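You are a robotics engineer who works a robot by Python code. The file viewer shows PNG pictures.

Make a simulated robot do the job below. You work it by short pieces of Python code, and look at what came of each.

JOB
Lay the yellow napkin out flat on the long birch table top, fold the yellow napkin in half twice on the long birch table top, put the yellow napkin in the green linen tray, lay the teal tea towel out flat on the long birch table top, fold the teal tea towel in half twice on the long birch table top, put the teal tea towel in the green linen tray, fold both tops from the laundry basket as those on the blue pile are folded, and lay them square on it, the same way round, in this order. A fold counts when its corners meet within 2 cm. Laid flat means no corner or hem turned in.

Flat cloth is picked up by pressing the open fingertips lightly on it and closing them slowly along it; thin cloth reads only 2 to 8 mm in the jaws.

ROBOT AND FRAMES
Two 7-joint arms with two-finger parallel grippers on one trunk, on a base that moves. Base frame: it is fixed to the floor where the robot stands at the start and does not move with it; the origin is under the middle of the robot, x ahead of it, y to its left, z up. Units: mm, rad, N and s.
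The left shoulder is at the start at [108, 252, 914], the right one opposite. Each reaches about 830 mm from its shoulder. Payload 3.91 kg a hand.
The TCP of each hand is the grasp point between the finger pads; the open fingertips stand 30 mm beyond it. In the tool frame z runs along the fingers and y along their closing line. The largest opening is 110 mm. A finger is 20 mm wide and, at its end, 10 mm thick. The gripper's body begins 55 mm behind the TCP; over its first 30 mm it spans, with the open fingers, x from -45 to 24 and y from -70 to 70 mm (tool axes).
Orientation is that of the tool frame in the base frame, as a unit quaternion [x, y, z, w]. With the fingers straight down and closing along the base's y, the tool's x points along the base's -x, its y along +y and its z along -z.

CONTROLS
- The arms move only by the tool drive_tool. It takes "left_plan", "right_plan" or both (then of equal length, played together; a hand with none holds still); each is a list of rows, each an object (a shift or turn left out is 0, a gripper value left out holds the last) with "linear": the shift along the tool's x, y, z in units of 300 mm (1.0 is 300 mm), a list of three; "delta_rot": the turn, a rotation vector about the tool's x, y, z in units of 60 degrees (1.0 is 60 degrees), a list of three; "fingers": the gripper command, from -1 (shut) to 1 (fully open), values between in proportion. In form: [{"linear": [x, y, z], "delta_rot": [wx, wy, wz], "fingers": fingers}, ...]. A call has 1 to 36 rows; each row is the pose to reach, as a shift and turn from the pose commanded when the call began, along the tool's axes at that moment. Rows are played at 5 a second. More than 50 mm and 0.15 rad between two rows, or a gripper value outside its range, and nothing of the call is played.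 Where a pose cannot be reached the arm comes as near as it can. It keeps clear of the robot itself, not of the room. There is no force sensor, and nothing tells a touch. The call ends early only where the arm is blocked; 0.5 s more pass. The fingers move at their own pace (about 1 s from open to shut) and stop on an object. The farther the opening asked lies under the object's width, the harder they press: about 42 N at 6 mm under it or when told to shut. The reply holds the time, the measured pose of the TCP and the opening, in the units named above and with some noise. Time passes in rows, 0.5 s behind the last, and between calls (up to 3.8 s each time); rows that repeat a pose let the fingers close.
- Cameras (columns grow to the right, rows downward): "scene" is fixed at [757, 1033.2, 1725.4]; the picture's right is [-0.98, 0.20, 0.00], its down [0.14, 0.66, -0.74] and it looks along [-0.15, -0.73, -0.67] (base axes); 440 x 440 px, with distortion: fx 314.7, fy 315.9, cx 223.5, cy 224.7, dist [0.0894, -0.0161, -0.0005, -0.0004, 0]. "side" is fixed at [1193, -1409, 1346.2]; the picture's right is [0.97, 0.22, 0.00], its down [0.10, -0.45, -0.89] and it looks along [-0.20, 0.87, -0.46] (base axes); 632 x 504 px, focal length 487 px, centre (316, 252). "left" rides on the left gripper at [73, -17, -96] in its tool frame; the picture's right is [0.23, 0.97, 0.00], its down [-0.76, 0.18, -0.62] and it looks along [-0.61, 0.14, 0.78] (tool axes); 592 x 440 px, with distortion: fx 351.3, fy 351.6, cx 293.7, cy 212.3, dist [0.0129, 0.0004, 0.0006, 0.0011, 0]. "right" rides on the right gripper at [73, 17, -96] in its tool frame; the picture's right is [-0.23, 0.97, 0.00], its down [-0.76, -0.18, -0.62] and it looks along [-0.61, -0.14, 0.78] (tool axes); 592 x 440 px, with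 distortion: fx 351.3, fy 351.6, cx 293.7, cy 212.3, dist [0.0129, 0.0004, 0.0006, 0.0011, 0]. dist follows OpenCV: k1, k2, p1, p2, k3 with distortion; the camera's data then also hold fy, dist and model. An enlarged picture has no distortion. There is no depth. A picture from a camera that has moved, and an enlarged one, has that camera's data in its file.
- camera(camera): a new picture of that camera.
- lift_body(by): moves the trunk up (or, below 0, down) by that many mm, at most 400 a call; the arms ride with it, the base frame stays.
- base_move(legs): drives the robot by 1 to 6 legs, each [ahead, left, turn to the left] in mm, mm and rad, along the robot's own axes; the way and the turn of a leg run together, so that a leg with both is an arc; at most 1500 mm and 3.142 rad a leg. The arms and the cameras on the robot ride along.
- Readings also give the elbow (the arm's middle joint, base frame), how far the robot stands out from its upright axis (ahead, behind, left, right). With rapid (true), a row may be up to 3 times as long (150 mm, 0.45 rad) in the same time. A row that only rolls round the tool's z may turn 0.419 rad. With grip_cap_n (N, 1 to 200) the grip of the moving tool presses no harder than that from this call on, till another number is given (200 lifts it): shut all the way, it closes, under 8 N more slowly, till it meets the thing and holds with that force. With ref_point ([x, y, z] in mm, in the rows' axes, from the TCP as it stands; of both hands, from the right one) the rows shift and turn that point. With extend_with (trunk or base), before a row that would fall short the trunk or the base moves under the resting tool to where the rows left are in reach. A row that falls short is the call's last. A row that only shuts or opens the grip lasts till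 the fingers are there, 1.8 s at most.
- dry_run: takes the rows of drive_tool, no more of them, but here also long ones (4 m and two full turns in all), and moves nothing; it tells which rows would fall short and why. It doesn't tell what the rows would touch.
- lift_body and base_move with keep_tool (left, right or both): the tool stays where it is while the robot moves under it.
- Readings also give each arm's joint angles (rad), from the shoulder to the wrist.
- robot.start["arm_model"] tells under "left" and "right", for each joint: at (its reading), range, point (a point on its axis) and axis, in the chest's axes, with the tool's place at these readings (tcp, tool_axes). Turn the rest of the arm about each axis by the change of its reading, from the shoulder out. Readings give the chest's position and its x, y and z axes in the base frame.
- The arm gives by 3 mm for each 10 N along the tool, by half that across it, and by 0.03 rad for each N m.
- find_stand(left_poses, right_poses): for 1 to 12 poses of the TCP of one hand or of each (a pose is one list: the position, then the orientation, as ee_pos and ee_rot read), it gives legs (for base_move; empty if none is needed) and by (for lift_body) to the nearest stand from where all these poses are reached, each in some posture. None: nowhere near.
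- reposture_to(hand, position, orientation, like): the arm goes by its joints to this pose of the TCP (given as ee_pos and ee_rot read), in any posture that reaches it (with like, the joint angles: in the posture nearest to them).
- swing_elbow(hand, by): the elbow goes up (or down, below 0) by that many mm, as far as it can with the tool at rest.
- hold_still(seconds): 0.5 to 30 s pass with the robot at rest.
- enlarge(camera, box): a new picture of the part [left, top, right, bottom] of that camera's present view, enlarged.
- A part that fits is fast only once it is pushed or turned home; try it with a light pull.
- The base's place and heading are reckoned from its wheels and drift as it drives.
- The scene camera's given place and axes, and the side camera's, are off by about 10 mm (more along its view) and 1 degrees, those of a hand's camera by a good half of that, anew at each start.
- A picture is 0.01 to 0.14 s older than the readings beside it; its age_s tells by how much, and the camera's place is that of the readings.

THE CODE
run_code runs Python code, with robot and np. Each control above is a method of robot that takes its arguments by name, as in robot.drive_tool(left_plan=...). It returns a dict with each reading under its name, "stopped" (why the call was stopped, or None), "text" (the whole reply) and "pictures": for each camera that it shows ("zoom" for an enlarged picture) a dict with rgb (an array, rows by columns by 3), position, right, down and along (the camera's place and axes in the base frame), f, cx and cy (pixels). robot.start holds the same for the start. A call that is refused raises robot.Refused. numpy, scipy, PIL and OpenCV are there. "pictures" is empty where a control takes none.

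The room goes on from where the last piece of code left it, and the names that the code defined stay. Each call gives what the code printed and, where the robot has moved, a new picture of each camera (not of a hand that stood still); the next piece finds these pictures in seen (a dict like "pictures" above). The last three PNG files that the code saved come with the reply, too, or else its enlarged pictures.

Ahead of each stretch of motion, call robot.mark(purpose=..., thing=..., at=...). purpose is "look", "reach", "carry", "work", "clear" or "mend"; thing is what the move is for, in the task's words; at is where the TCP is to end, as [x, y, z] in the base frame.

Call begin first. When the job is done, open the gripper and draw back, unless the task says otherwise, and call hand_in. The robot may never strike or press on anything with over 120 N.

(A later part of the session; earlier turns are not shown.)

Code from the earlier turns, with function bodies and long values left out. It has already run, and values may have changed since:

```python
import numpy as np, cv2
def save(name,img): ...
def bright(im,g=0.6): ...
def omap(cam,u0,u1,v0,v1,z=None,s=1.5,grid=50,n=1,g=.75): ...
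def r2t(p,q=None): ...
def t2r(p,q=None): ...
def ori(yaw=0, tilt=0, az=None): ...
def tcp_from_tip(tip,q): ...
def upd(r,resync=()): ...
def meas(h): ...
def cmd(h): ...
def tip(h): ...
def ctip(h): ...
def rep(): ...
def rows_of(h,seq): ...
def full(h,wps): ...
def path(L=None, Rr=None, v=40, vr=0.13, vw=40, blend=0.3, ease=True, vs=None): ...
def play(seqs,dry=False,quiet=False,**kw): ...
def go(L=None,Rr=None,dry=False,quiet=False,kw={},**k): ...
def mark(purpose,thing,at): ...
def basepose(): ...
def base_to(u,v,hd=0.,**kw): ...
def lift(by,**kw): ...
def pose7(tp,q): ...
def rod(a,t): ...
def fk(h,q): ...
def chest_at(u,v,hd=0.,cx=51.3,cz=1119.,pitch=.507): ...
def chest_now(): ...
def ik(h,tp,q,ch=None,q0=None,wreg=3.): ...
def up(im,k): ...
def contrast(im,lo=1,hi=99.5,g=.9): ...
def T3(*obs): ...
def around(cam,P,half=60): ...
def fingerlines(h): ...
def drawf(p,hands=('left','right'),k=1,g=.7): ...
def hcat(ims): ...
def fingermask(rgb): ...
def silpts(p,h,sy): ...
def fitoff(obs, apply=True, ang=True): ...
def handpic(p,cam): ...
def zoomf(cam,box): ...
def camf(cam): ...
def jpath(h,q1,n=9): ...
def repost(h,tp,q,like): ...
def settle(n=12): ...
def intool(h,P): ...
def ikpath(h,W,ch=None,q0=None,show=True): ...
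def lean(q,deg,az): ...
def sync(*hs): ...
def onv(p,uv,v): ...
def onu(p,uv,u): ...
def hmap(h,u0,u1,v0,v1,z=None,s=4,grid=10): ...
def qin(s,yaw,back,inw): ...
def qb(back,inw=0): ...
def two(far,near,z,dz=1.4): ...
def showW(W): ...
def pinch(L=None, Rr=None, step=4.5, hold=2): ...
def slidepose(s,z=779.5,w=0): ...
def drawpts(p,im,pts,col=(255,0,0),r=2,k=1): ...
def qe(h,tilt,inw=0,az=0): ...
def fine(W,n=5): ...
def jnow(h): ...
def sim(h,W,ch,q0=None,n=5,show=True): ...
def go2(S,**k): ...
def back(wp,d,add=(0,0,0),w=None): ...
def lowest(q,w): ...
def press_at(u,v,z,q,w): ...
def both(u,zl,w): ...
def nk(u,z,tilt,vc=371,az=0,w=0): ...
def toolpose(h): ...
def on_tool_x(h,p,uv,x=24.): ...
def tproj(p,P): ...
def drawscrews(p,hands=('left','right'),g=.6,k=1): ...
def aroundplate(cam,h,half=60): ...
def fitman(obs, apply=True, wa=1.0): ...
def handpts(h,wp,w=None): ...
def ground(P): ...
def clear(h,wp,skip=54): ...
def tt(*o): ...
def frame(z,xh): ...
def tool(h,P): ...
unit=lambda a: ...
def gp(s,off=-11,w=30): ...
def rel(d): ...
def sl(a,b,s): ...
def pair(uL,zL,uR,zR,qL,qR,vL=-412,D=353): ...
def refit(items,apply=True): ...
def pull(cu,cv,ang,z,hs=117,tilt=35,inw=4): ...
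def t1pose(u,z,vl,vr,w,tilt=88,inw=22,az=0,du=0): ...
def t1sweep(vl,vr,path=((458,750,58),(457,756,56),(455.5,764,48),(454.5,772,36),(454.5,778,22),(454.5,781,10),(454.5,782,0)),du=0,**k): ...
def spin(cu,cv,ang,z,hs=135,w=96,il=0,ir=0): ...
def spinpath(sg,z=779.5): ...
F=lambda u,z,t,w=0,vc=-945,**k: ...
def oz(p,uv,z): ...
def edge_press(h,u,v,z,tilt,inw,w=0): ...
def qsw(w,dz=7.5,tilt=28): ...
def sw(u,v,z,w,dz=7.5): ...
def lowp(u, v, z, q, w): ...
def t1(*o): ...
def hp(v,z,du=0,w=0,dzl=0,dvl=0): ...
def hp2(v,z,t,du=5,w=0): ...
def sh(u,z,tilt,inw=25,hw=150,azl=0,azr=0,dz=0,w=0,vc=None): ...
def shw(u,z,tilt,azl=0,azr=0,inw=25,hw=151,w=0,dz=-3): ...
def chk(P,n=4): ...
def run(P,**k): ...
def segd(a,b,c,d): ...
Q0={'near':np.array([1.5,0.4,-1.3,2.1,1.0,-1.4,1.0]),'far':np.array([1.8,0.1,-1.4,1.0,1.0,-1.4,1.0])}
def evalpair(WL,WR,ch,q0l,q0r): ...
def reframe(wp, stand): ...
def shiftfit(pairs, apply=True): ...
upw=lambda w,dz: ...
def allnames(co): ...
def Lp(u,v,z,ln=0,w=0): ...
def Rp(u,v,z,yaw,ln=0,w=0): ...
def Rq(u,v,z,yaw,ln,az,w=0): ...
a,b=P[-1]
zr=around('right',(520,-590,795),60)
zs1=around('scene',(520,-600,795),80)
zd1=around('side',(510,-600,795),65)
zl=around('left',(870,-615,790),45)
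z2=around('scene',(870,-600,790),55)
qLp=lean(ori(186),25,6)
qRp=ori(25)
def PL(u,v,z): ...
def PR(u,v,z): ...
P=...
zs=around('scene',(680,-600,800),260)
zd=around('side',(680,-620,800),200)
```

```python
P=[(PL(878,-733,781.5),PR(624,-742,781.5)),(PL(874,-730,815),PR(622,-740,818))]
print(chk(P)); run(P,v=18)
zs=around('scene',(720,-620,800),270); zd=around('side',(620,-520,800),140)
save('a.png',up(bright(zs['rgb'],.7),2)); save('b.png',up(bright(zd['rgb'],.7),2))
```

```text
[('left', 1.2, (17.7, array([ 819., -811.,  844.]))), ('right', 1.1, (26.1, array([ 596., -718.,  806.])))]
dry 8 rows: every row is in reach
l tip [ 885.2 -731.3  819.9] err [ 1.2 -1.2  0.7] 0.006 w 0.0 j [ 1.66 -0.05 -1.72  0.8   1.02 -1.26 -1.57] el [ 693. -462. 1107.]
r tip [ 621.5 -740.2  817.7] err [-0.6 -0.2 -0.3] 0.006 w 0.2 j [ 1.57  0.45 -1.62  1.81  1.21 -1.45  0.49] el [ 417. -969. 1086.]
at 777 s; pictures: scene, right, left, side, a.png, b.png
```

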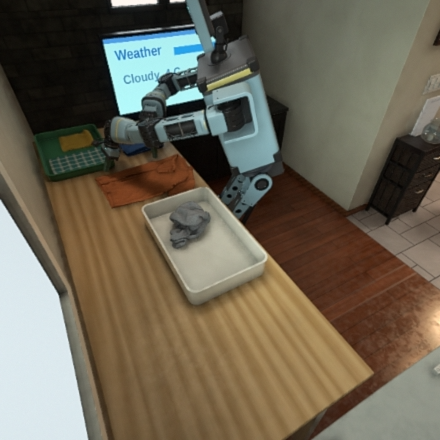

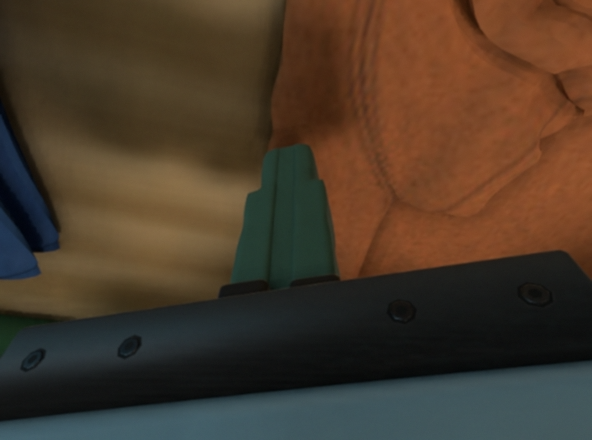

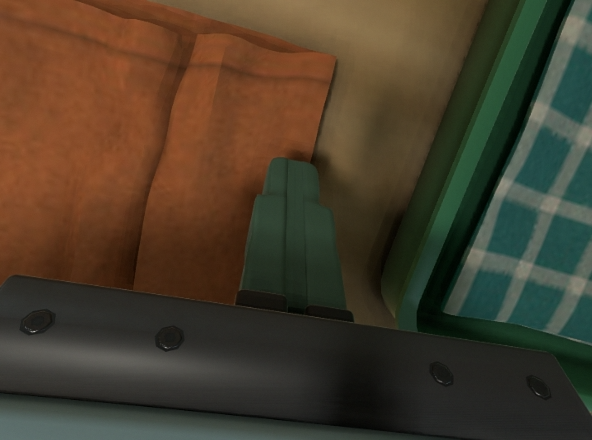

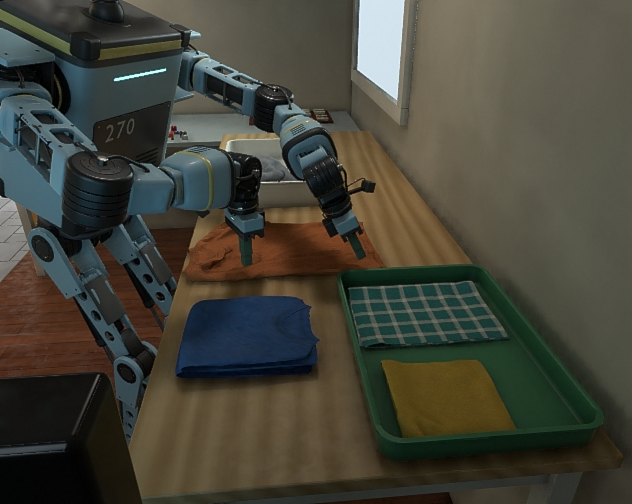

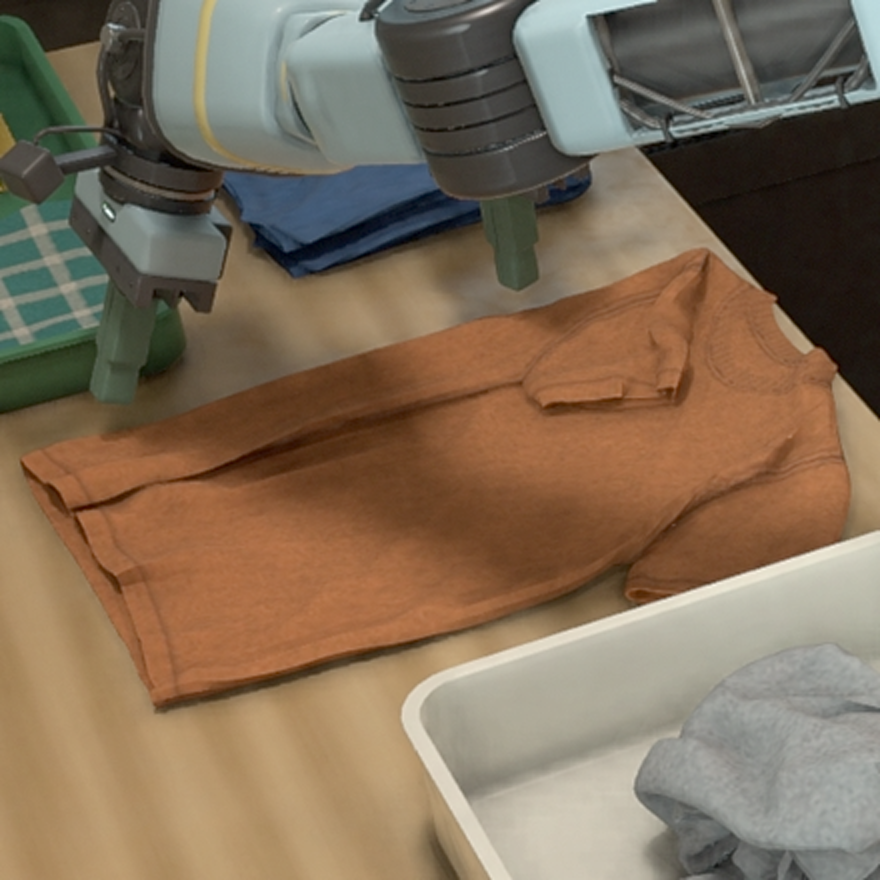

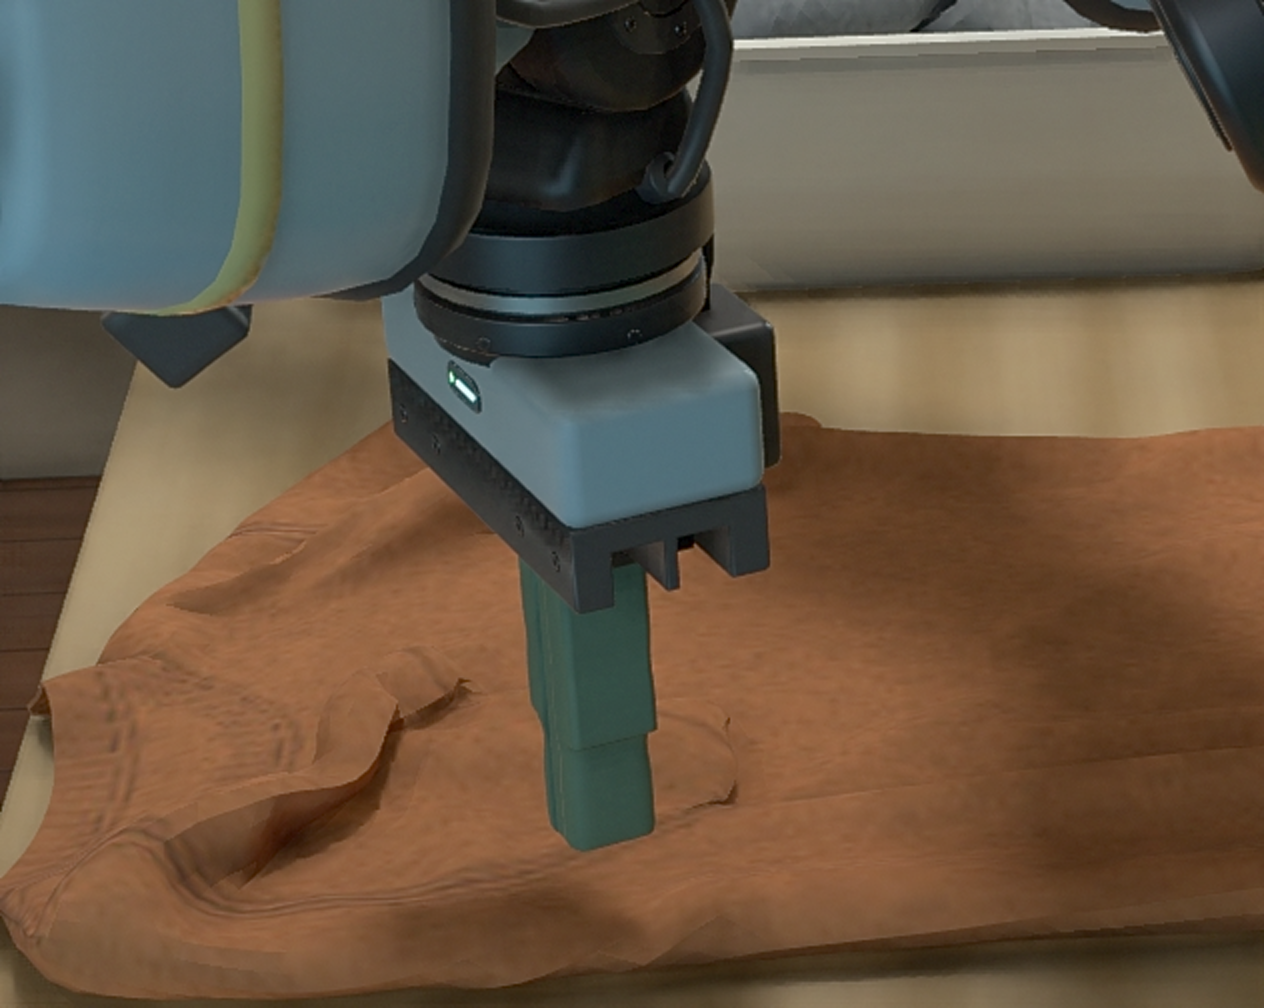

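```python
m=omap('scene',440,980,-800,-380,z=786,s=2.0,n=2); save('a.png',m)
zd=around('side',(720,-620,800),225); save('b.png',up(bright(zd['rgb'],.7),2))
print('hemL',oz(zs,(158/2,707/2),783),'nose hem',oz(zs,(22/2,460/2),790))
```

```text
hemL [ 932. -473.  783.] nose hem [ 942.5 -733.6  790. ]
at 777 s; pictures: a.png, b.png
```

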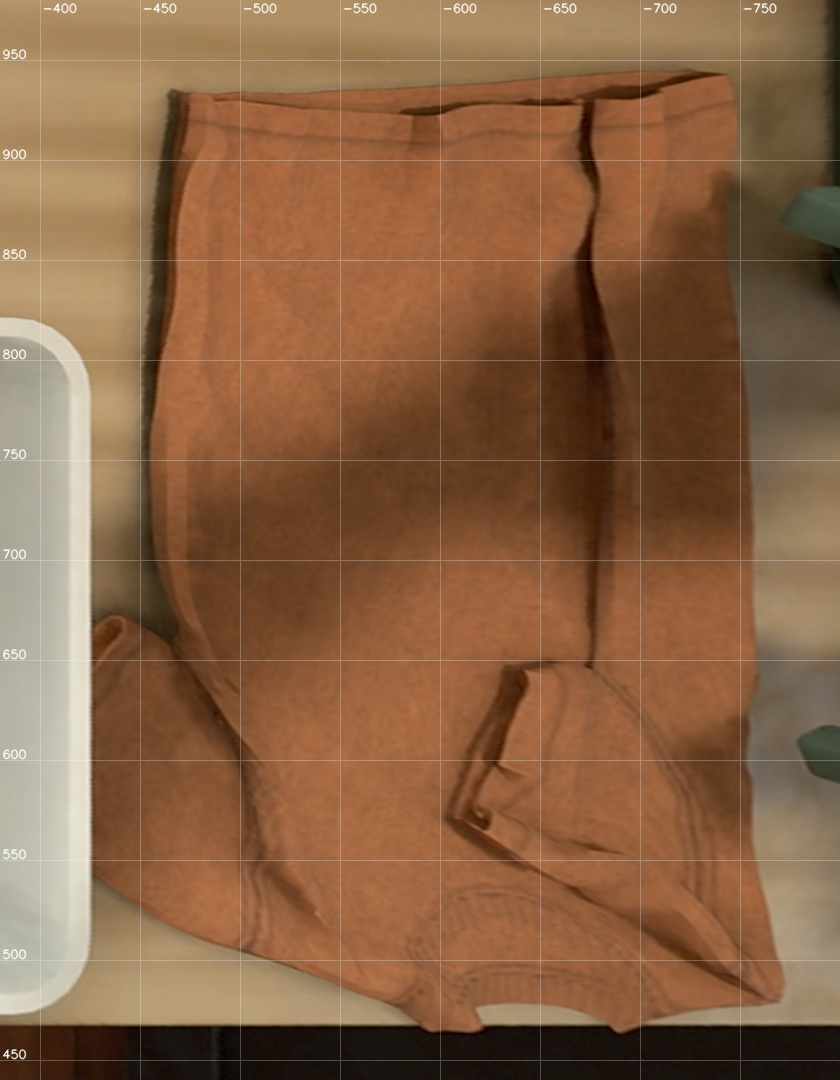

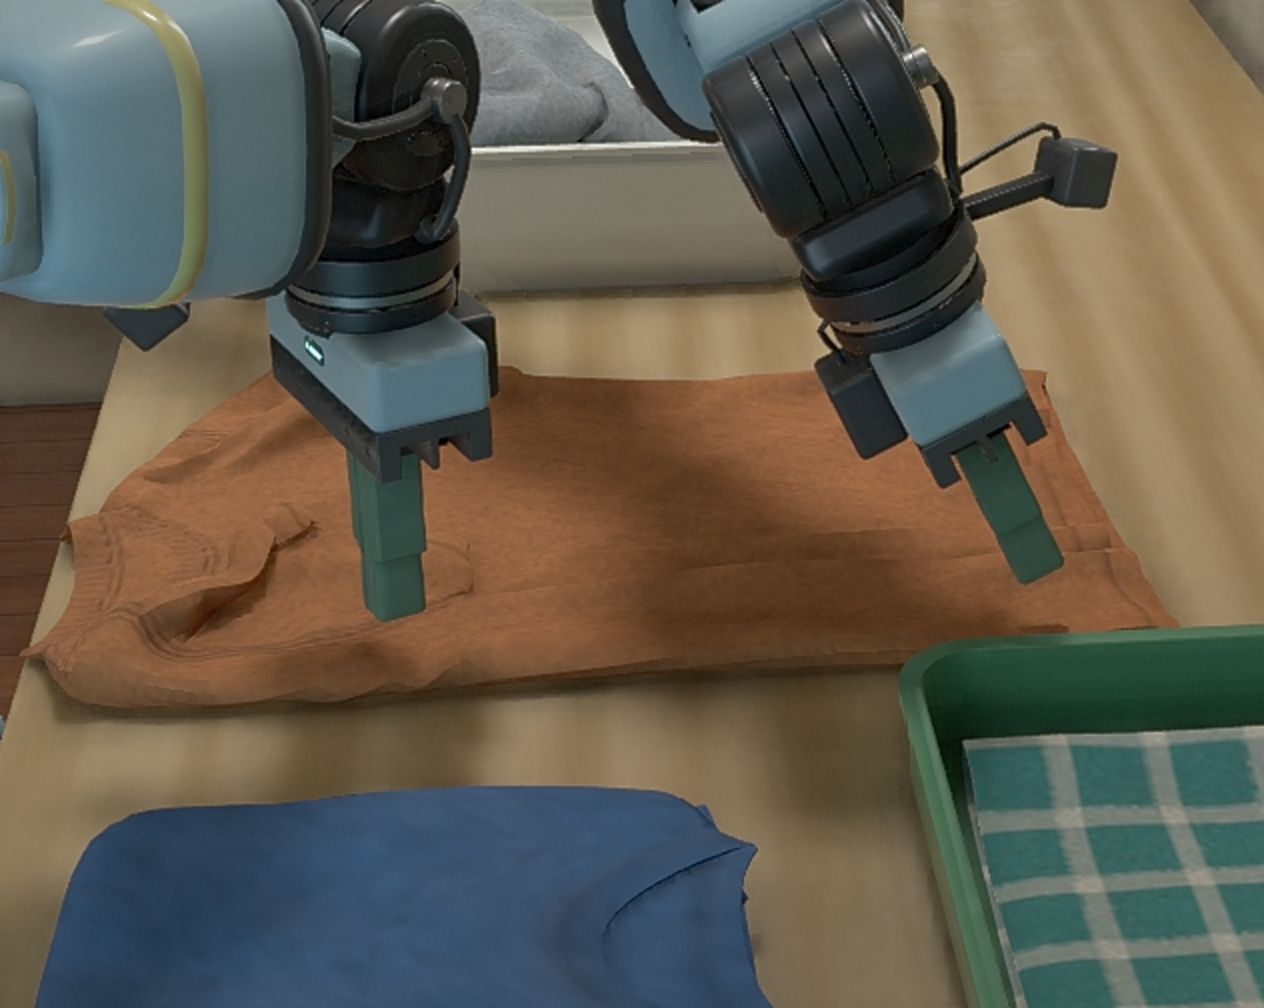

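```python
qRf=lean(ori(180),25,0)
WR2=[((913,-484,780),qRf),((913,-540,835),qRf),((913,-580,790),lean(qRf,14,90))]
WL2=[((572,-415,780),ori(-15)),((565,-548,915),ori(0)),((563,-675,792),lean(ori(20),10,90))]
for bu in (285,305):
  for bv in (-760,-735,-710):
    ql=Q0['near'].copy(); qr=Q0['far'].copy(); qr[6]=-1.5
    e,j2,j4,d,res=evalpair(WL2,WR2,chest_at(bu,bv,0.45,26,1203,0.349),ql,qr); print(bu,bv,e,j2,j4,d)
```

```text
285 -760 70.8 [ 0.02 -0.34] [0.08 2.16] 128
285 -735 0.0 [-0.06 -0.17] [0.46 2.14] 225
285 -710 0.0 [-0.13 -0.02] [0.73 2.13] 227
305 -760 0.6 [ 0.03 -0.34] [0.22 2.23] 231
305 -735 0.0 [-0.04 -0.1 ] [0.66 2.22] 234
305 -710 0.0 [-0.11  0.02] [0.86 2.2 ] 236
at 777 s; pictures: none, as the robot has not moved
```

```python
ST2=(300,-718,0.45)
hl=reframe(((580,-425,905),ori(23),44),ST2); hr=reframe(((905,-490,885),qRf,44),ST2); print(np.round(hl[0]),np.round(hr[0]))
mark('reach','orange top',(580,-425,935))
ql0=toolpose('left')[1]; qr0=toolpose('right')[1]
P=[(((800,-590,885),lean(ori(260),12,0),25),((640,-775,870),ori(55),20)),(hl,hr)]
print(chk(P)); r=run(P)
if r is not None:
    base_to(*ST2); sync('left','right'); rep()
    zl=around('left',(590,-430,785),70); zr=around('right',(910,-490,785),55); zd=around('side',(600,-440,785),70); zd2=around('side',(910,-490,785),55); zs2=around('scene',(910,-490,785),55)
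    save('a.png',hcat([bright(zl['rgb'],.7),bright(zd['rgb'],.7)])); save('b.png',hcat([bright(zr['rgb'],.7),bright(zd2['rgb'],.7)])); save('c.png',bright(zs2['rgb'],.7))
```

```text
[ 682. -522.  905.] [ 831. -818.  885.]
[('left', 49.6, (72.2, array([ 834., -675.,  853.]))), ('right', 50.7, (75.7, array([ 604., -732.,  856.])))]
dry 22 rows: every row is in reach
l tip [ 684.1 -522.9  903.4] err [ 1.6 -1.  -1.6] 0.005 w 43.7 j [ 1.42  0.68 -1.25  2.14  1.24 -1.77  1.32] el [ 736. -223. 1072.]
r tip [ 830.9 -818.9  883.2] err [-0.5 -1.  -1.8] 0.002 w 44.0 j [ 1.83  0.08 -1.8   1.08  1.15 -1.3  -1.57] el [ 503. -874. 1160.]
base (array([ 294.52334511, -721.31009847]), np.float64(0.4678686560703106)) None
l tip [ 571.9 -416.4  903.7] err [0. 0. 0.] 0.000 w 43.7 j [ 1.42  0.68 -1.25  2.14  1.24 -1.77  1.32] el [ 361. -198. 1069.]
r tip [ 899.4 -475.7  883.5] err [0. 0. 0.] 0.000 w 44.0 j [ 1.83  0.08 -1.8   1.08  1.15 -1.3  -1.57] el [ 747. -771. 1160.]
at 786 s; pictures: scene, right, left, side, a.png, b.png, c.png
```

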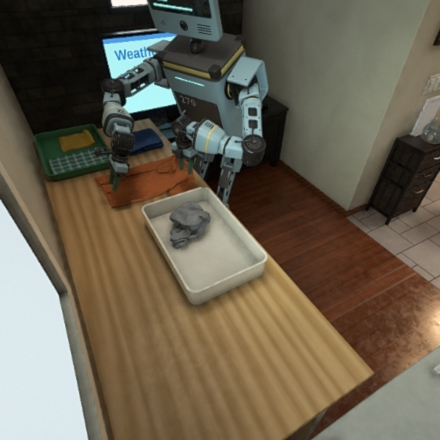

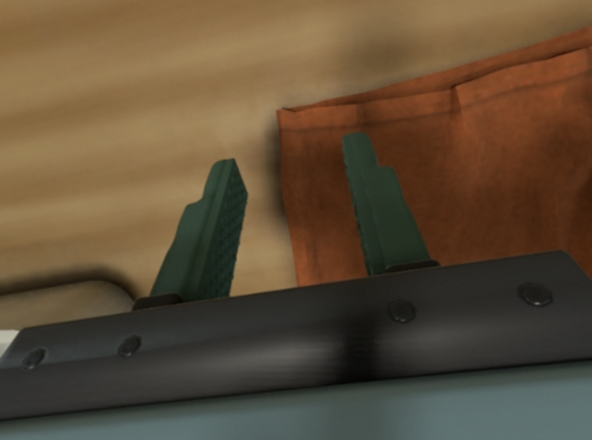

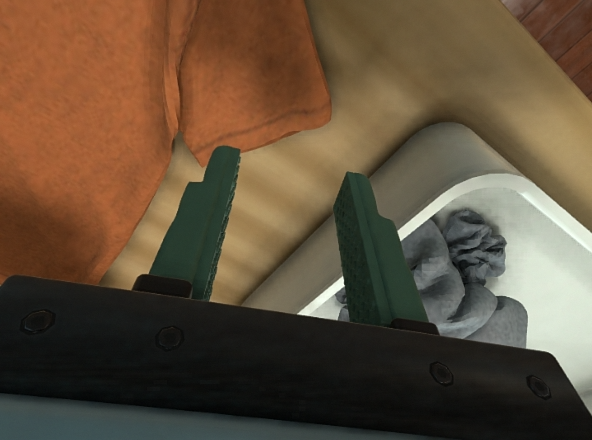

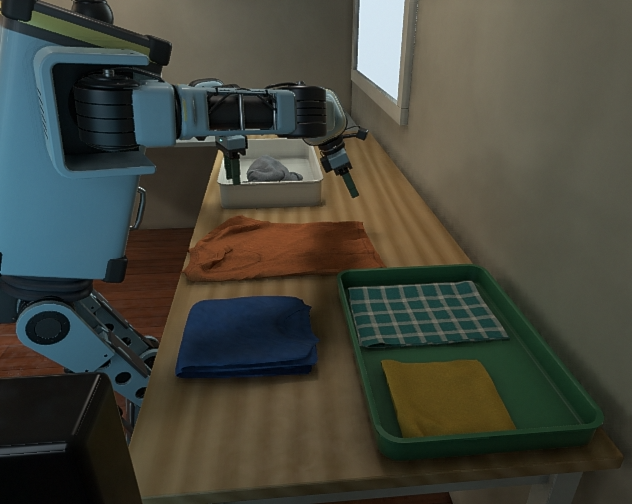

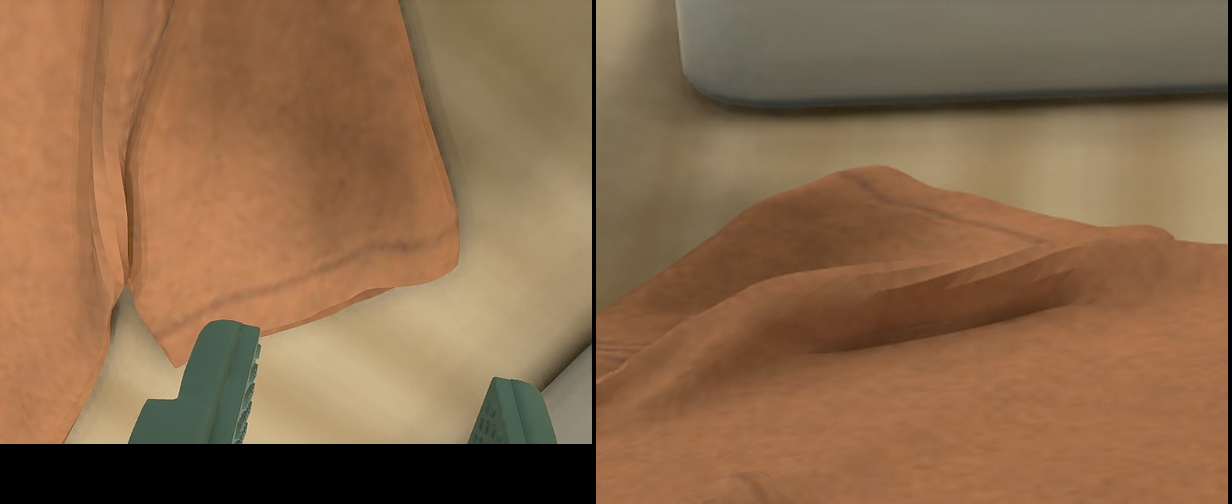

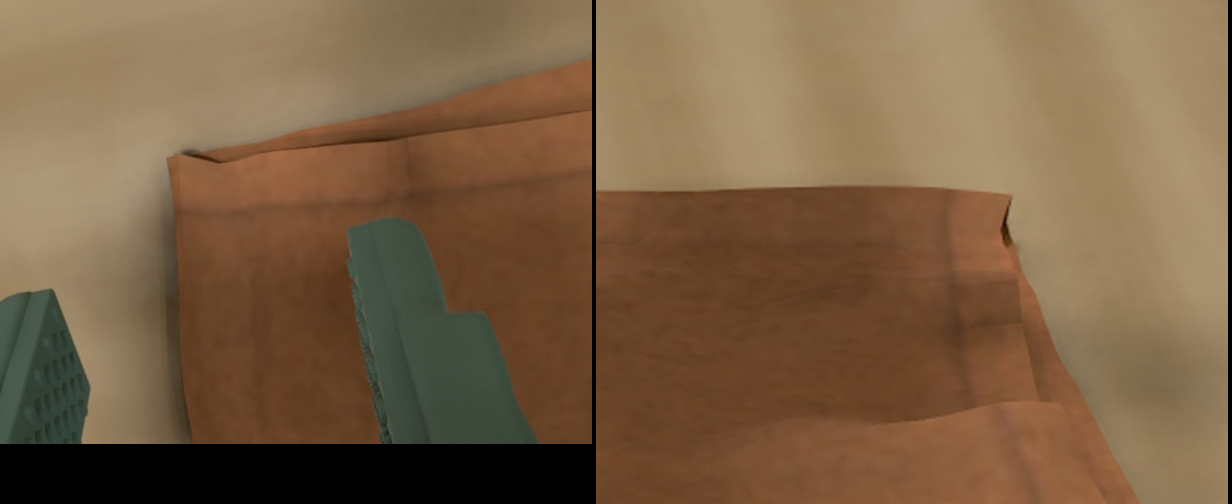

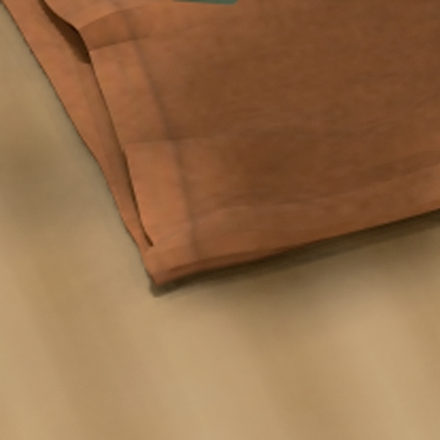

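```python
zs3=around('scene',(640,-450,785),70)
cH=t1((zd2,414,197),(zs2,152,280)); print('hem',cH, oz(zr,(168,158),cH[0][2]))
print('cuff top',t1((zd,288,168),(zl,458,262)),oz(zd,(288,168),789),oz(zl,(458,262),787))
print('cuff low',oz(zl,(177,367),784),'top edge',oz(zl,(400,0),786),'underarm',oz(zl,(125,288),786))
za=aroundplate('side','left',60); zc=aroundplate('scene','right',45); ze=aroundplate('scene','left',45); zb=aroundplate('side','right',60)
save('a.png',hcat([bright(za['rgb']),bright(zb['rgb'])])); save('b.png',hcat([bright(zc['rgb']),bright(ze['rgb']),bright(zs3['rgb'])[:,:400]]))
```

```text
hem (array([ 934.7, -469.2,  787.8]), array([0.5, 0.5])) [ 930.7 -461.5  787.8]
cuff top (array([ 582.7, -371.3,  778.6]), array([6.9, 6.9])) [ 590.4 -389.   789. ] [ 573.3 -376.5  787. ]
cuff low [ 668.  -430.7  784. ] top edge [ 526.4 -438.3  786. ] underarm [ 649.5 -460.   786. ]
at 786 s; pictures: a.png, b.png
```

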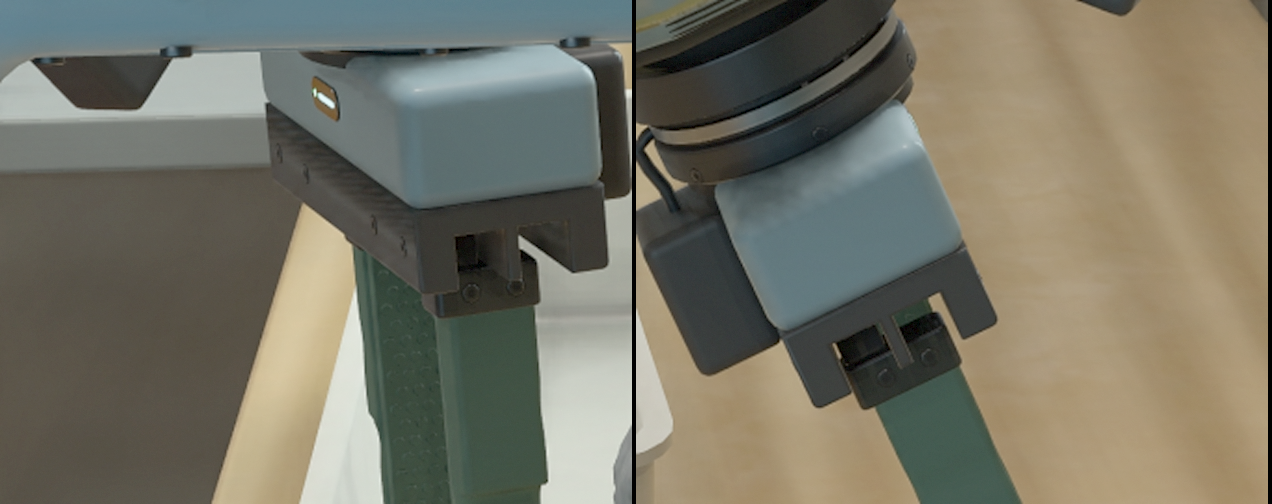

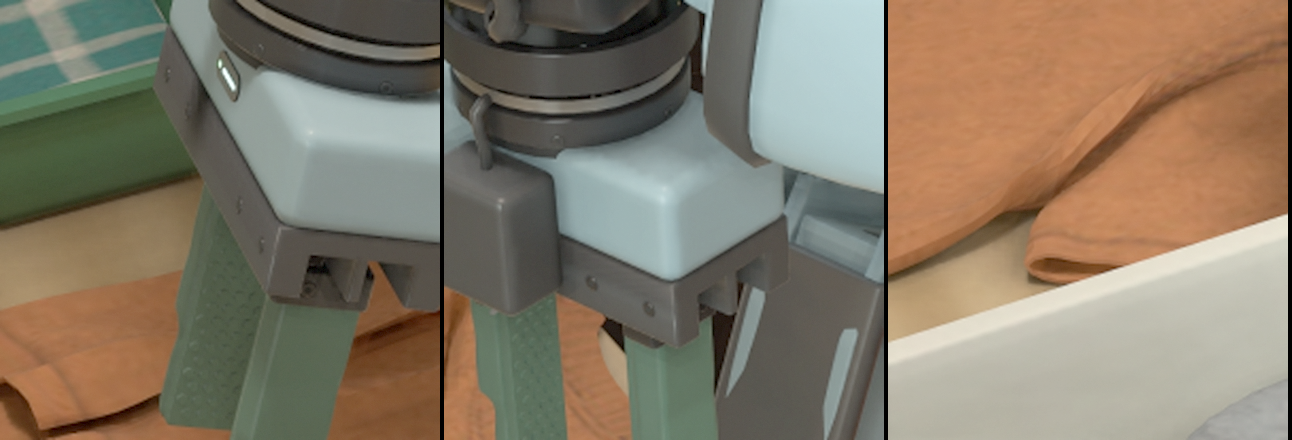

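```python
refit([(za,'left',[(278,153),(306,174),(375,224),(404,245)]),(zc,'right',[(168,74),(189,111),(239,205),(262,244)])]); sync('left','right'); rep()
zl=around('left',(590,-430,785),70); zr=around('right',(910,-490,785),55)
save('a.png',hcat([bright(zl['rgb'],.7),bright(zr['rgb'],.7)]))
```

```text
left [3 2 1 0] [32. -7.]
right [3 2 1 0] [ -8. -24.]
du,dv,da*400,dz [ -6.9  12.8 -15.7   1.1] res [-1.4 -0.5 -1.9 -0.6 -2.5  0.  -2.7  0.4 -1.4  0.7 -1.7  0.9 -1.7  1.4
 -2.2  1.8 -4.7  1.1]
{'d': array([8.54075947, 3.62526362, 0.        ]), 'a': np.float64(-0.004865844738350306)} (array([ 287.67170124, -708.4681106 ]), np.float64(0.4286341552616497))
l tip [ 576.8 -414.6  903.7] err [0. 0. 0.] 0.000 w 43.7 j [ 1.42  0.68 -1.25  2.14  1.24 -1.77  1.32] el [ 375. -188. 1069.]
r tip [ 901.7 -486.8  883.5] err [0. 0. 0.] 0.000 w 44.0 j [ 1.83  0.08 -1.8   1.08  1.15 -1.3  -1.57] el [ 738. -776. 1160.]
at 786 s; pictures: a.png
```

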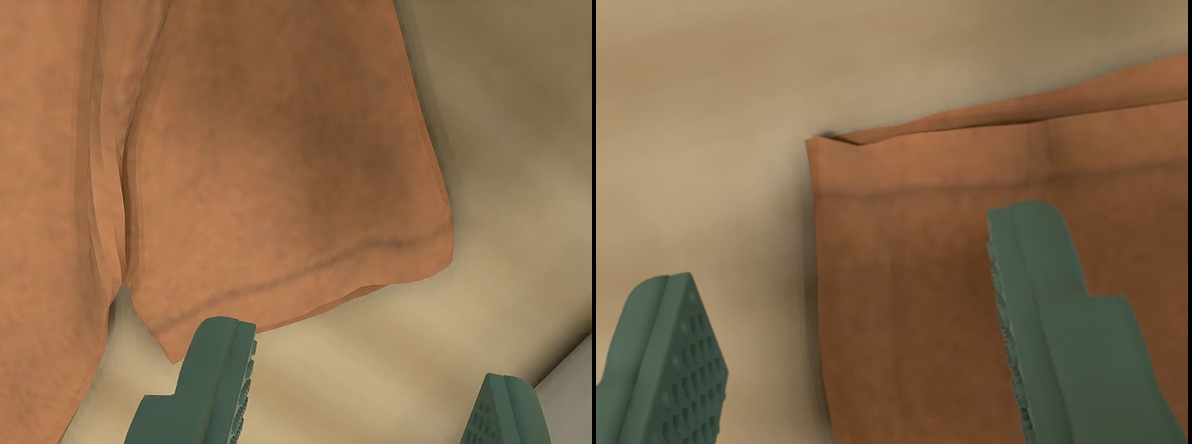

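```python
print('hem',oz(zr,(807-596,141),787.8),'edge',oz(zr,(820-596,300),787))
ct=oz(zl,(453,260),786); print('cuff top',ct,'low',oz(zl,(174,364),784),'top edge',oz(zl,(394,0),786),'underarm',oz(zl,(122,285),786))
print('low (scene)',oz(zs3,(143,268),785))
qLc=ori(18)
for c in ((582,-389),):
    w=(np.array([*c,778.5]),qLc,38); print(clear('left',w),[np.round(w[0]+qLc.apply([x,y,-85])) for x in (-45,24) for y in (-70,70)])
```

```text
hem [ 933.4 -473.9  787.8] edge [ 894.9 -468.1  787. ]
cuff top [ 580.  -374.1  786. ] low [ 672.5 -432.5  784. ] top edge [ 530.6 -434.9  786. ] underarm [ 652.8 -461.3  786. ]
low (scene) [ 670.7 -438.8  785. ]
(-1.8, -2.5, array([ 609., -325.,  864.])) [array([ 646., -442.,  864.]), array([ 603., -309.,  864.]), array([ 581., -463.,  864.]), array([ 538., -330.,  864.])]
at 786 s; pictures: none, as the robot has not moved
```

```python
qLc=lean(ori(50),21,50)
gL_=(np.array([579,-393,778.5+3.6]),qLc,34); gR_=lowp(901,-481,778.5,qRf,34)
print([np.round(gL_[0]+qLc.apply([x,y,-85])) for x,y in ((-24,70),(-24,-70),(24,70),(24,-70),(-45,20),(-45,-20))],clear('left',gL_),clear('right',gR_))
P=[(upw(gL_,60),upw(gR_,50)),(upw(gL_,15),upw(gR_,15))]
print(chk(P)); run(P,v=30)
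zl=around('left',(579,-393,785),45); zr=around('right',(910,-480,785),45); z1=around('scene',(590,-350,860),70)
save('a.png',hcat([bright(zl['rgb'],.7),bright(zr['rgb'],.7)])); save('b.png',bright(z1['rgb'],.8))
```

```text
[array([ 520., -354.,  870.]), array([ 627., -444.,  870.]), array([ 491., -389.,  853.]), array([ 599., -478.,  853.]), array([ 571., -371.,  878.]), array([ 602., -397.,  878.])] (-1.8, 21.6, array([ 554., -396.,  802.])) (-1.8, 20.9, array([ 890., -498.,  801.]))
[('left', 13.2, (36.6, array([ 554., -396.,  817.]))), ('right', 13.2, (35.9, array([ 890., -498.,  816.])))]
dry 8 rows: every row is in reach
l tip [ 579.9 -392.9  797.5] err [1.  0.  0.4] 0.006 w 33.7 j [ 1.2   0.66 -1.45  2.15  0.57 -1.71  1.86] el [ 346. -207. 1015.]
r tip [ 910.8 -481.3  797.5] err [ 0.7 -0.2 -0.2] 0.005 w 33.7 j [ 1.67 -0.01 -1.83  0.83  1.08 -1.14 -1.64] el [ 715. -753. 1104.]
at 788 s; pictures: scene, right, left, side, a.png, b.png
```

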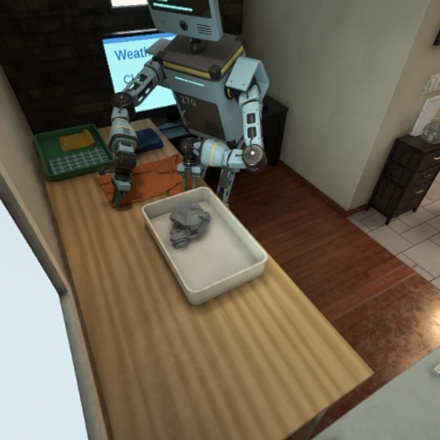

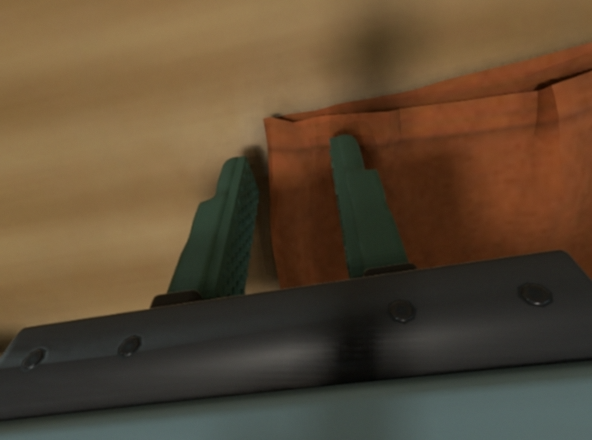

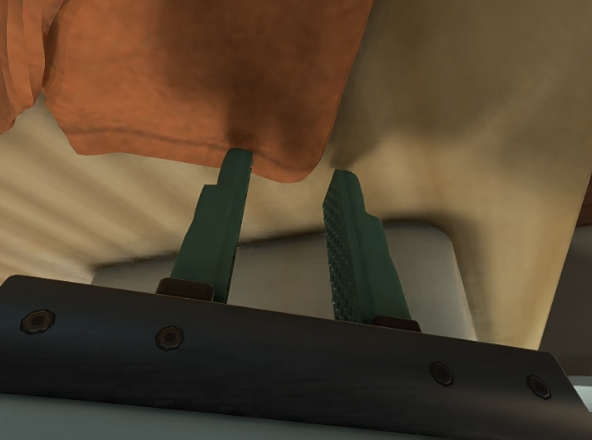

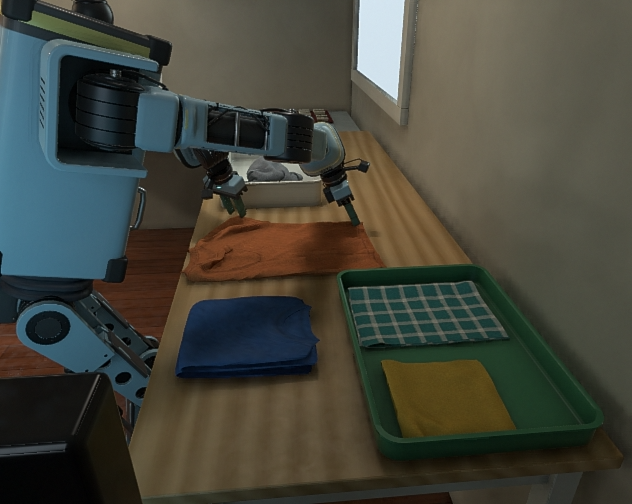

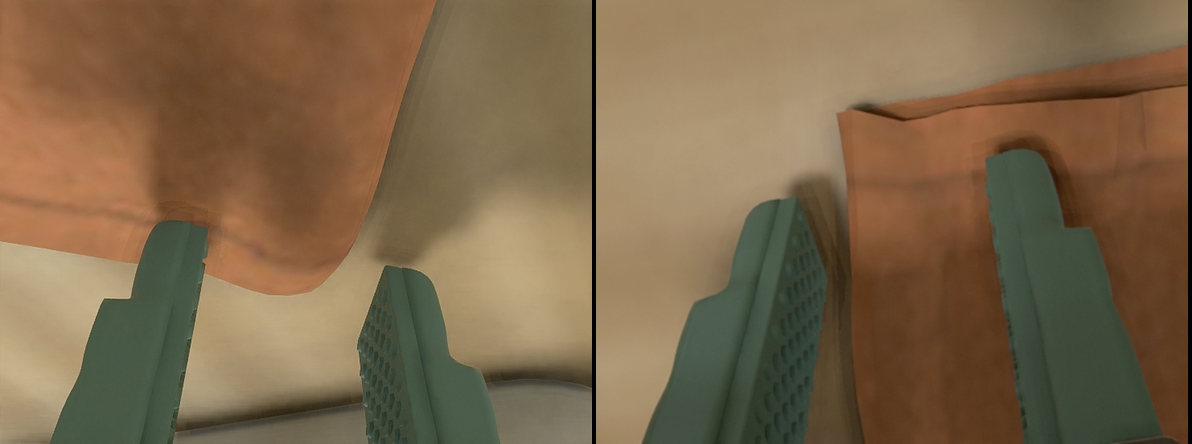

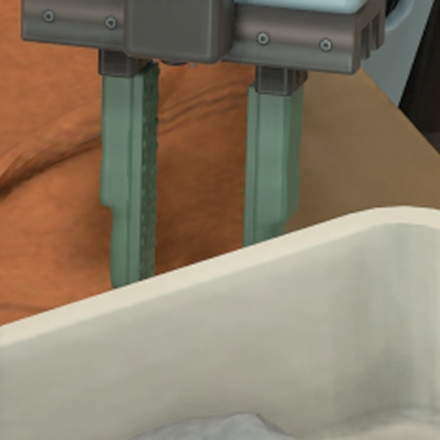

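```python
gL_=(np.array([577.5,-394,778.5+3.6]),qLc,34)
go(L=[gL_],Rr=[gR_],v=10,quiet=True)
pinch(L=gL_,Rr=gR_); rep()
zl=around('left',(579,-393,790),45); zr=around('right',(910,-480,790),45)
save('a.png',hcat([bright(zl['rgb'],.7),bright(zr['rgb'],.7)]))
zs=around('scene',(720,-620,800),270); print('nose hem',)
save('b.png',up(bright(zs['rgb'],.7),2))
```

```text
l tip [ 579.8 -392.9  786.1] err [2.2 1.2 4. ] 0.006 w 2.8 j [ 1.18  0.66 -1.46  2.13  0.54 -1.68  1.85] el [ 344. -208. 1006.]
r tip [ 909.8 -479.   786.8] err [-0.4  2.   4. ] 0.007 w 2.4 j [ 1.64 -0.04 -1.83  0.78  1.07 -1.12 -1.66] el [ 712. -747. 1095.]
nose hem
at 792 s; pictures: scene, right, left, side, a.png, b.png
```

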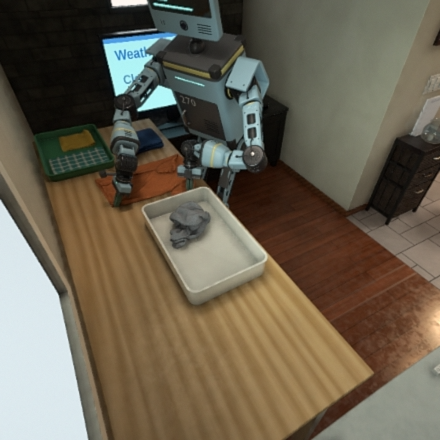

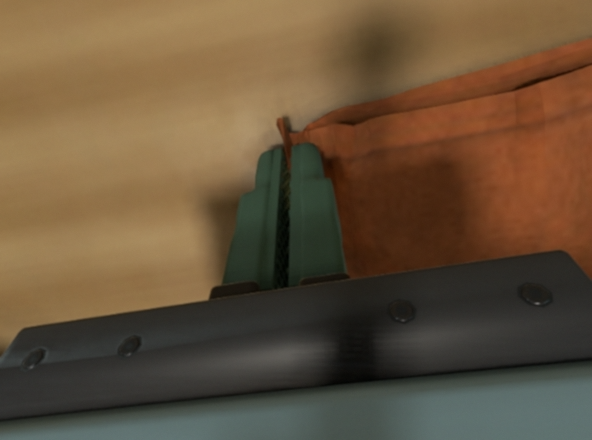

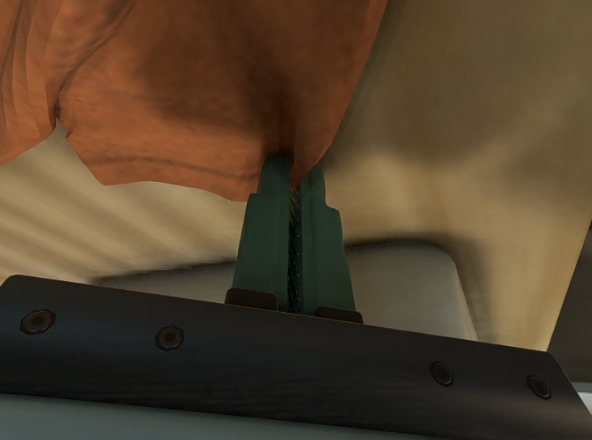

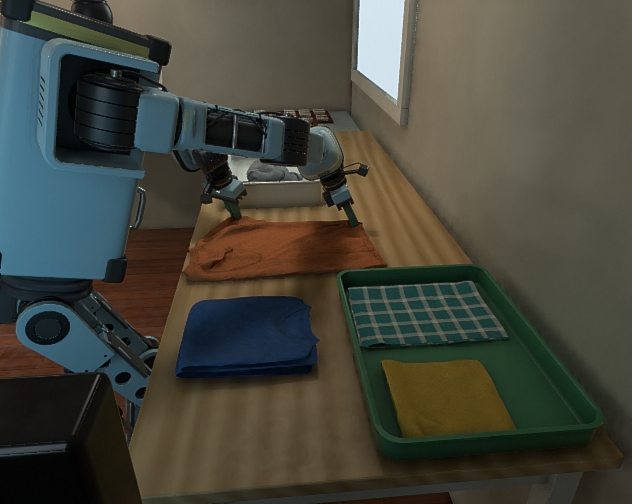

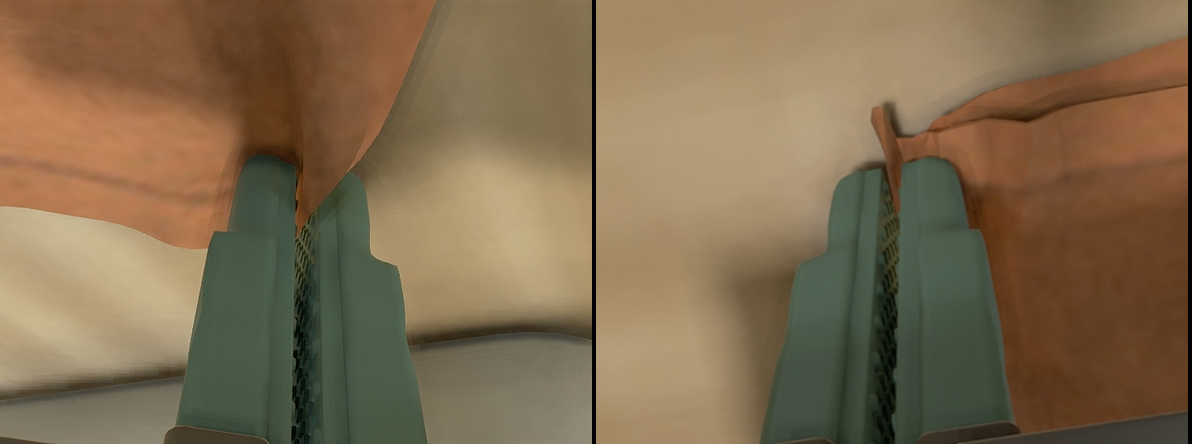

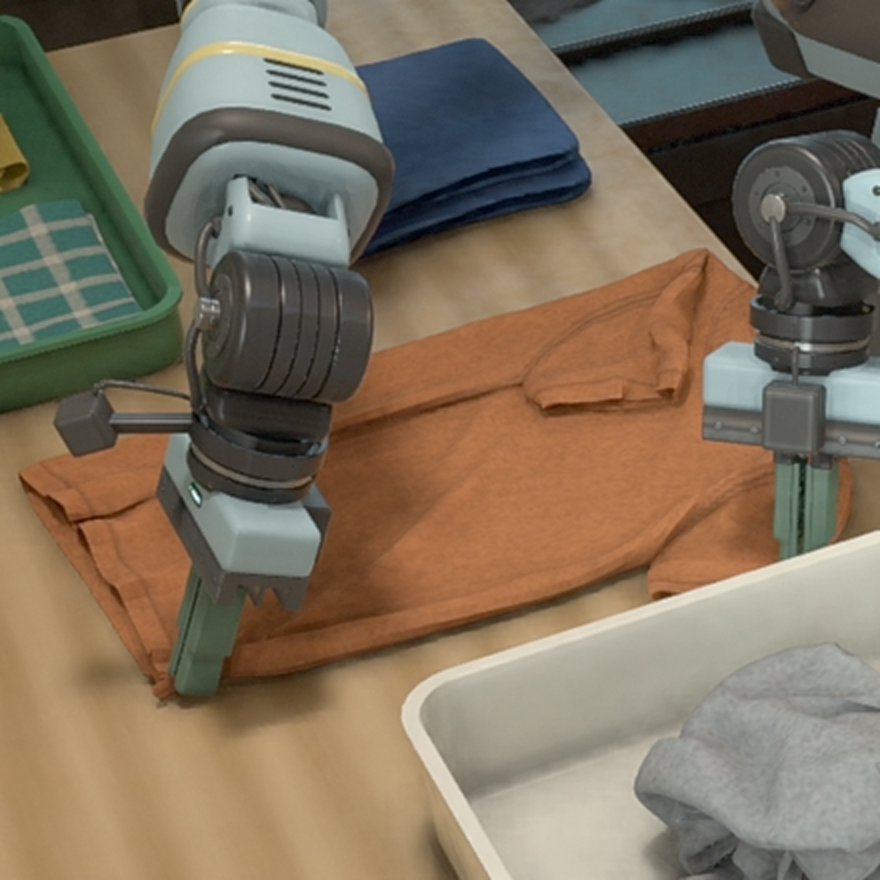

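```python
mark('work','orange top',(575,-660,845))
def Rf(u,v,z,ln=0,w=0):
    a=lowp(u,v,z,qRf,0); return (a[0],lean(qRf,ln,90),w)
P=[(Rq(574,-404,815,46,20,50),Rf(901,-485,796)),(Rq(568,-468,876,22,16,48),Rf(901,-503,812,2)),(Rq(566,-546,906,-10,12,45),Rf(901,-525,820,6)),(Rq(571,-610,858,-42,10,40),Rf(901,-542,809,11)),(Rq(574,-652,820,-62,10,35),Rf(901,-552,800,15))]
print(chk(P)); run(P,v=26)
zs=around('scene',(700,-620,800),260); zd=around('side',(700,-620,800),205)
save('a.png',up(bright(zs['rgb'],.7),2)); save('b.png',up(bright(zd['rgb'],.7),2))
```

```text
[('left', 6.4, (29.8, array([ 577., -421.,  810.]))), ('right', 2.5, (25.1, array([ 890., -466.,  805.])))]
dry 17 rows: every row is in reach
l tip [ 574.4 -651.7  819.5] err [ 0.3  0.3 -0.5] 0.006 w 2.4 j [ 1.63 -0.06 -1.87  1.94  1.06 -1.53  0.56] el [ 530. -370. 1094.]
r tip [ 910.8 -551.6  803.5] err [ 0.7  0.4 -0.7] 0.001 w 2.4 j [ 1.69  0.41 -1.83  1.4   0.9  -0.96 -1.35] el [ 762. -882. 1115.]
at 796 s; pictures: scene, right, left, side, a.png, b.png
```

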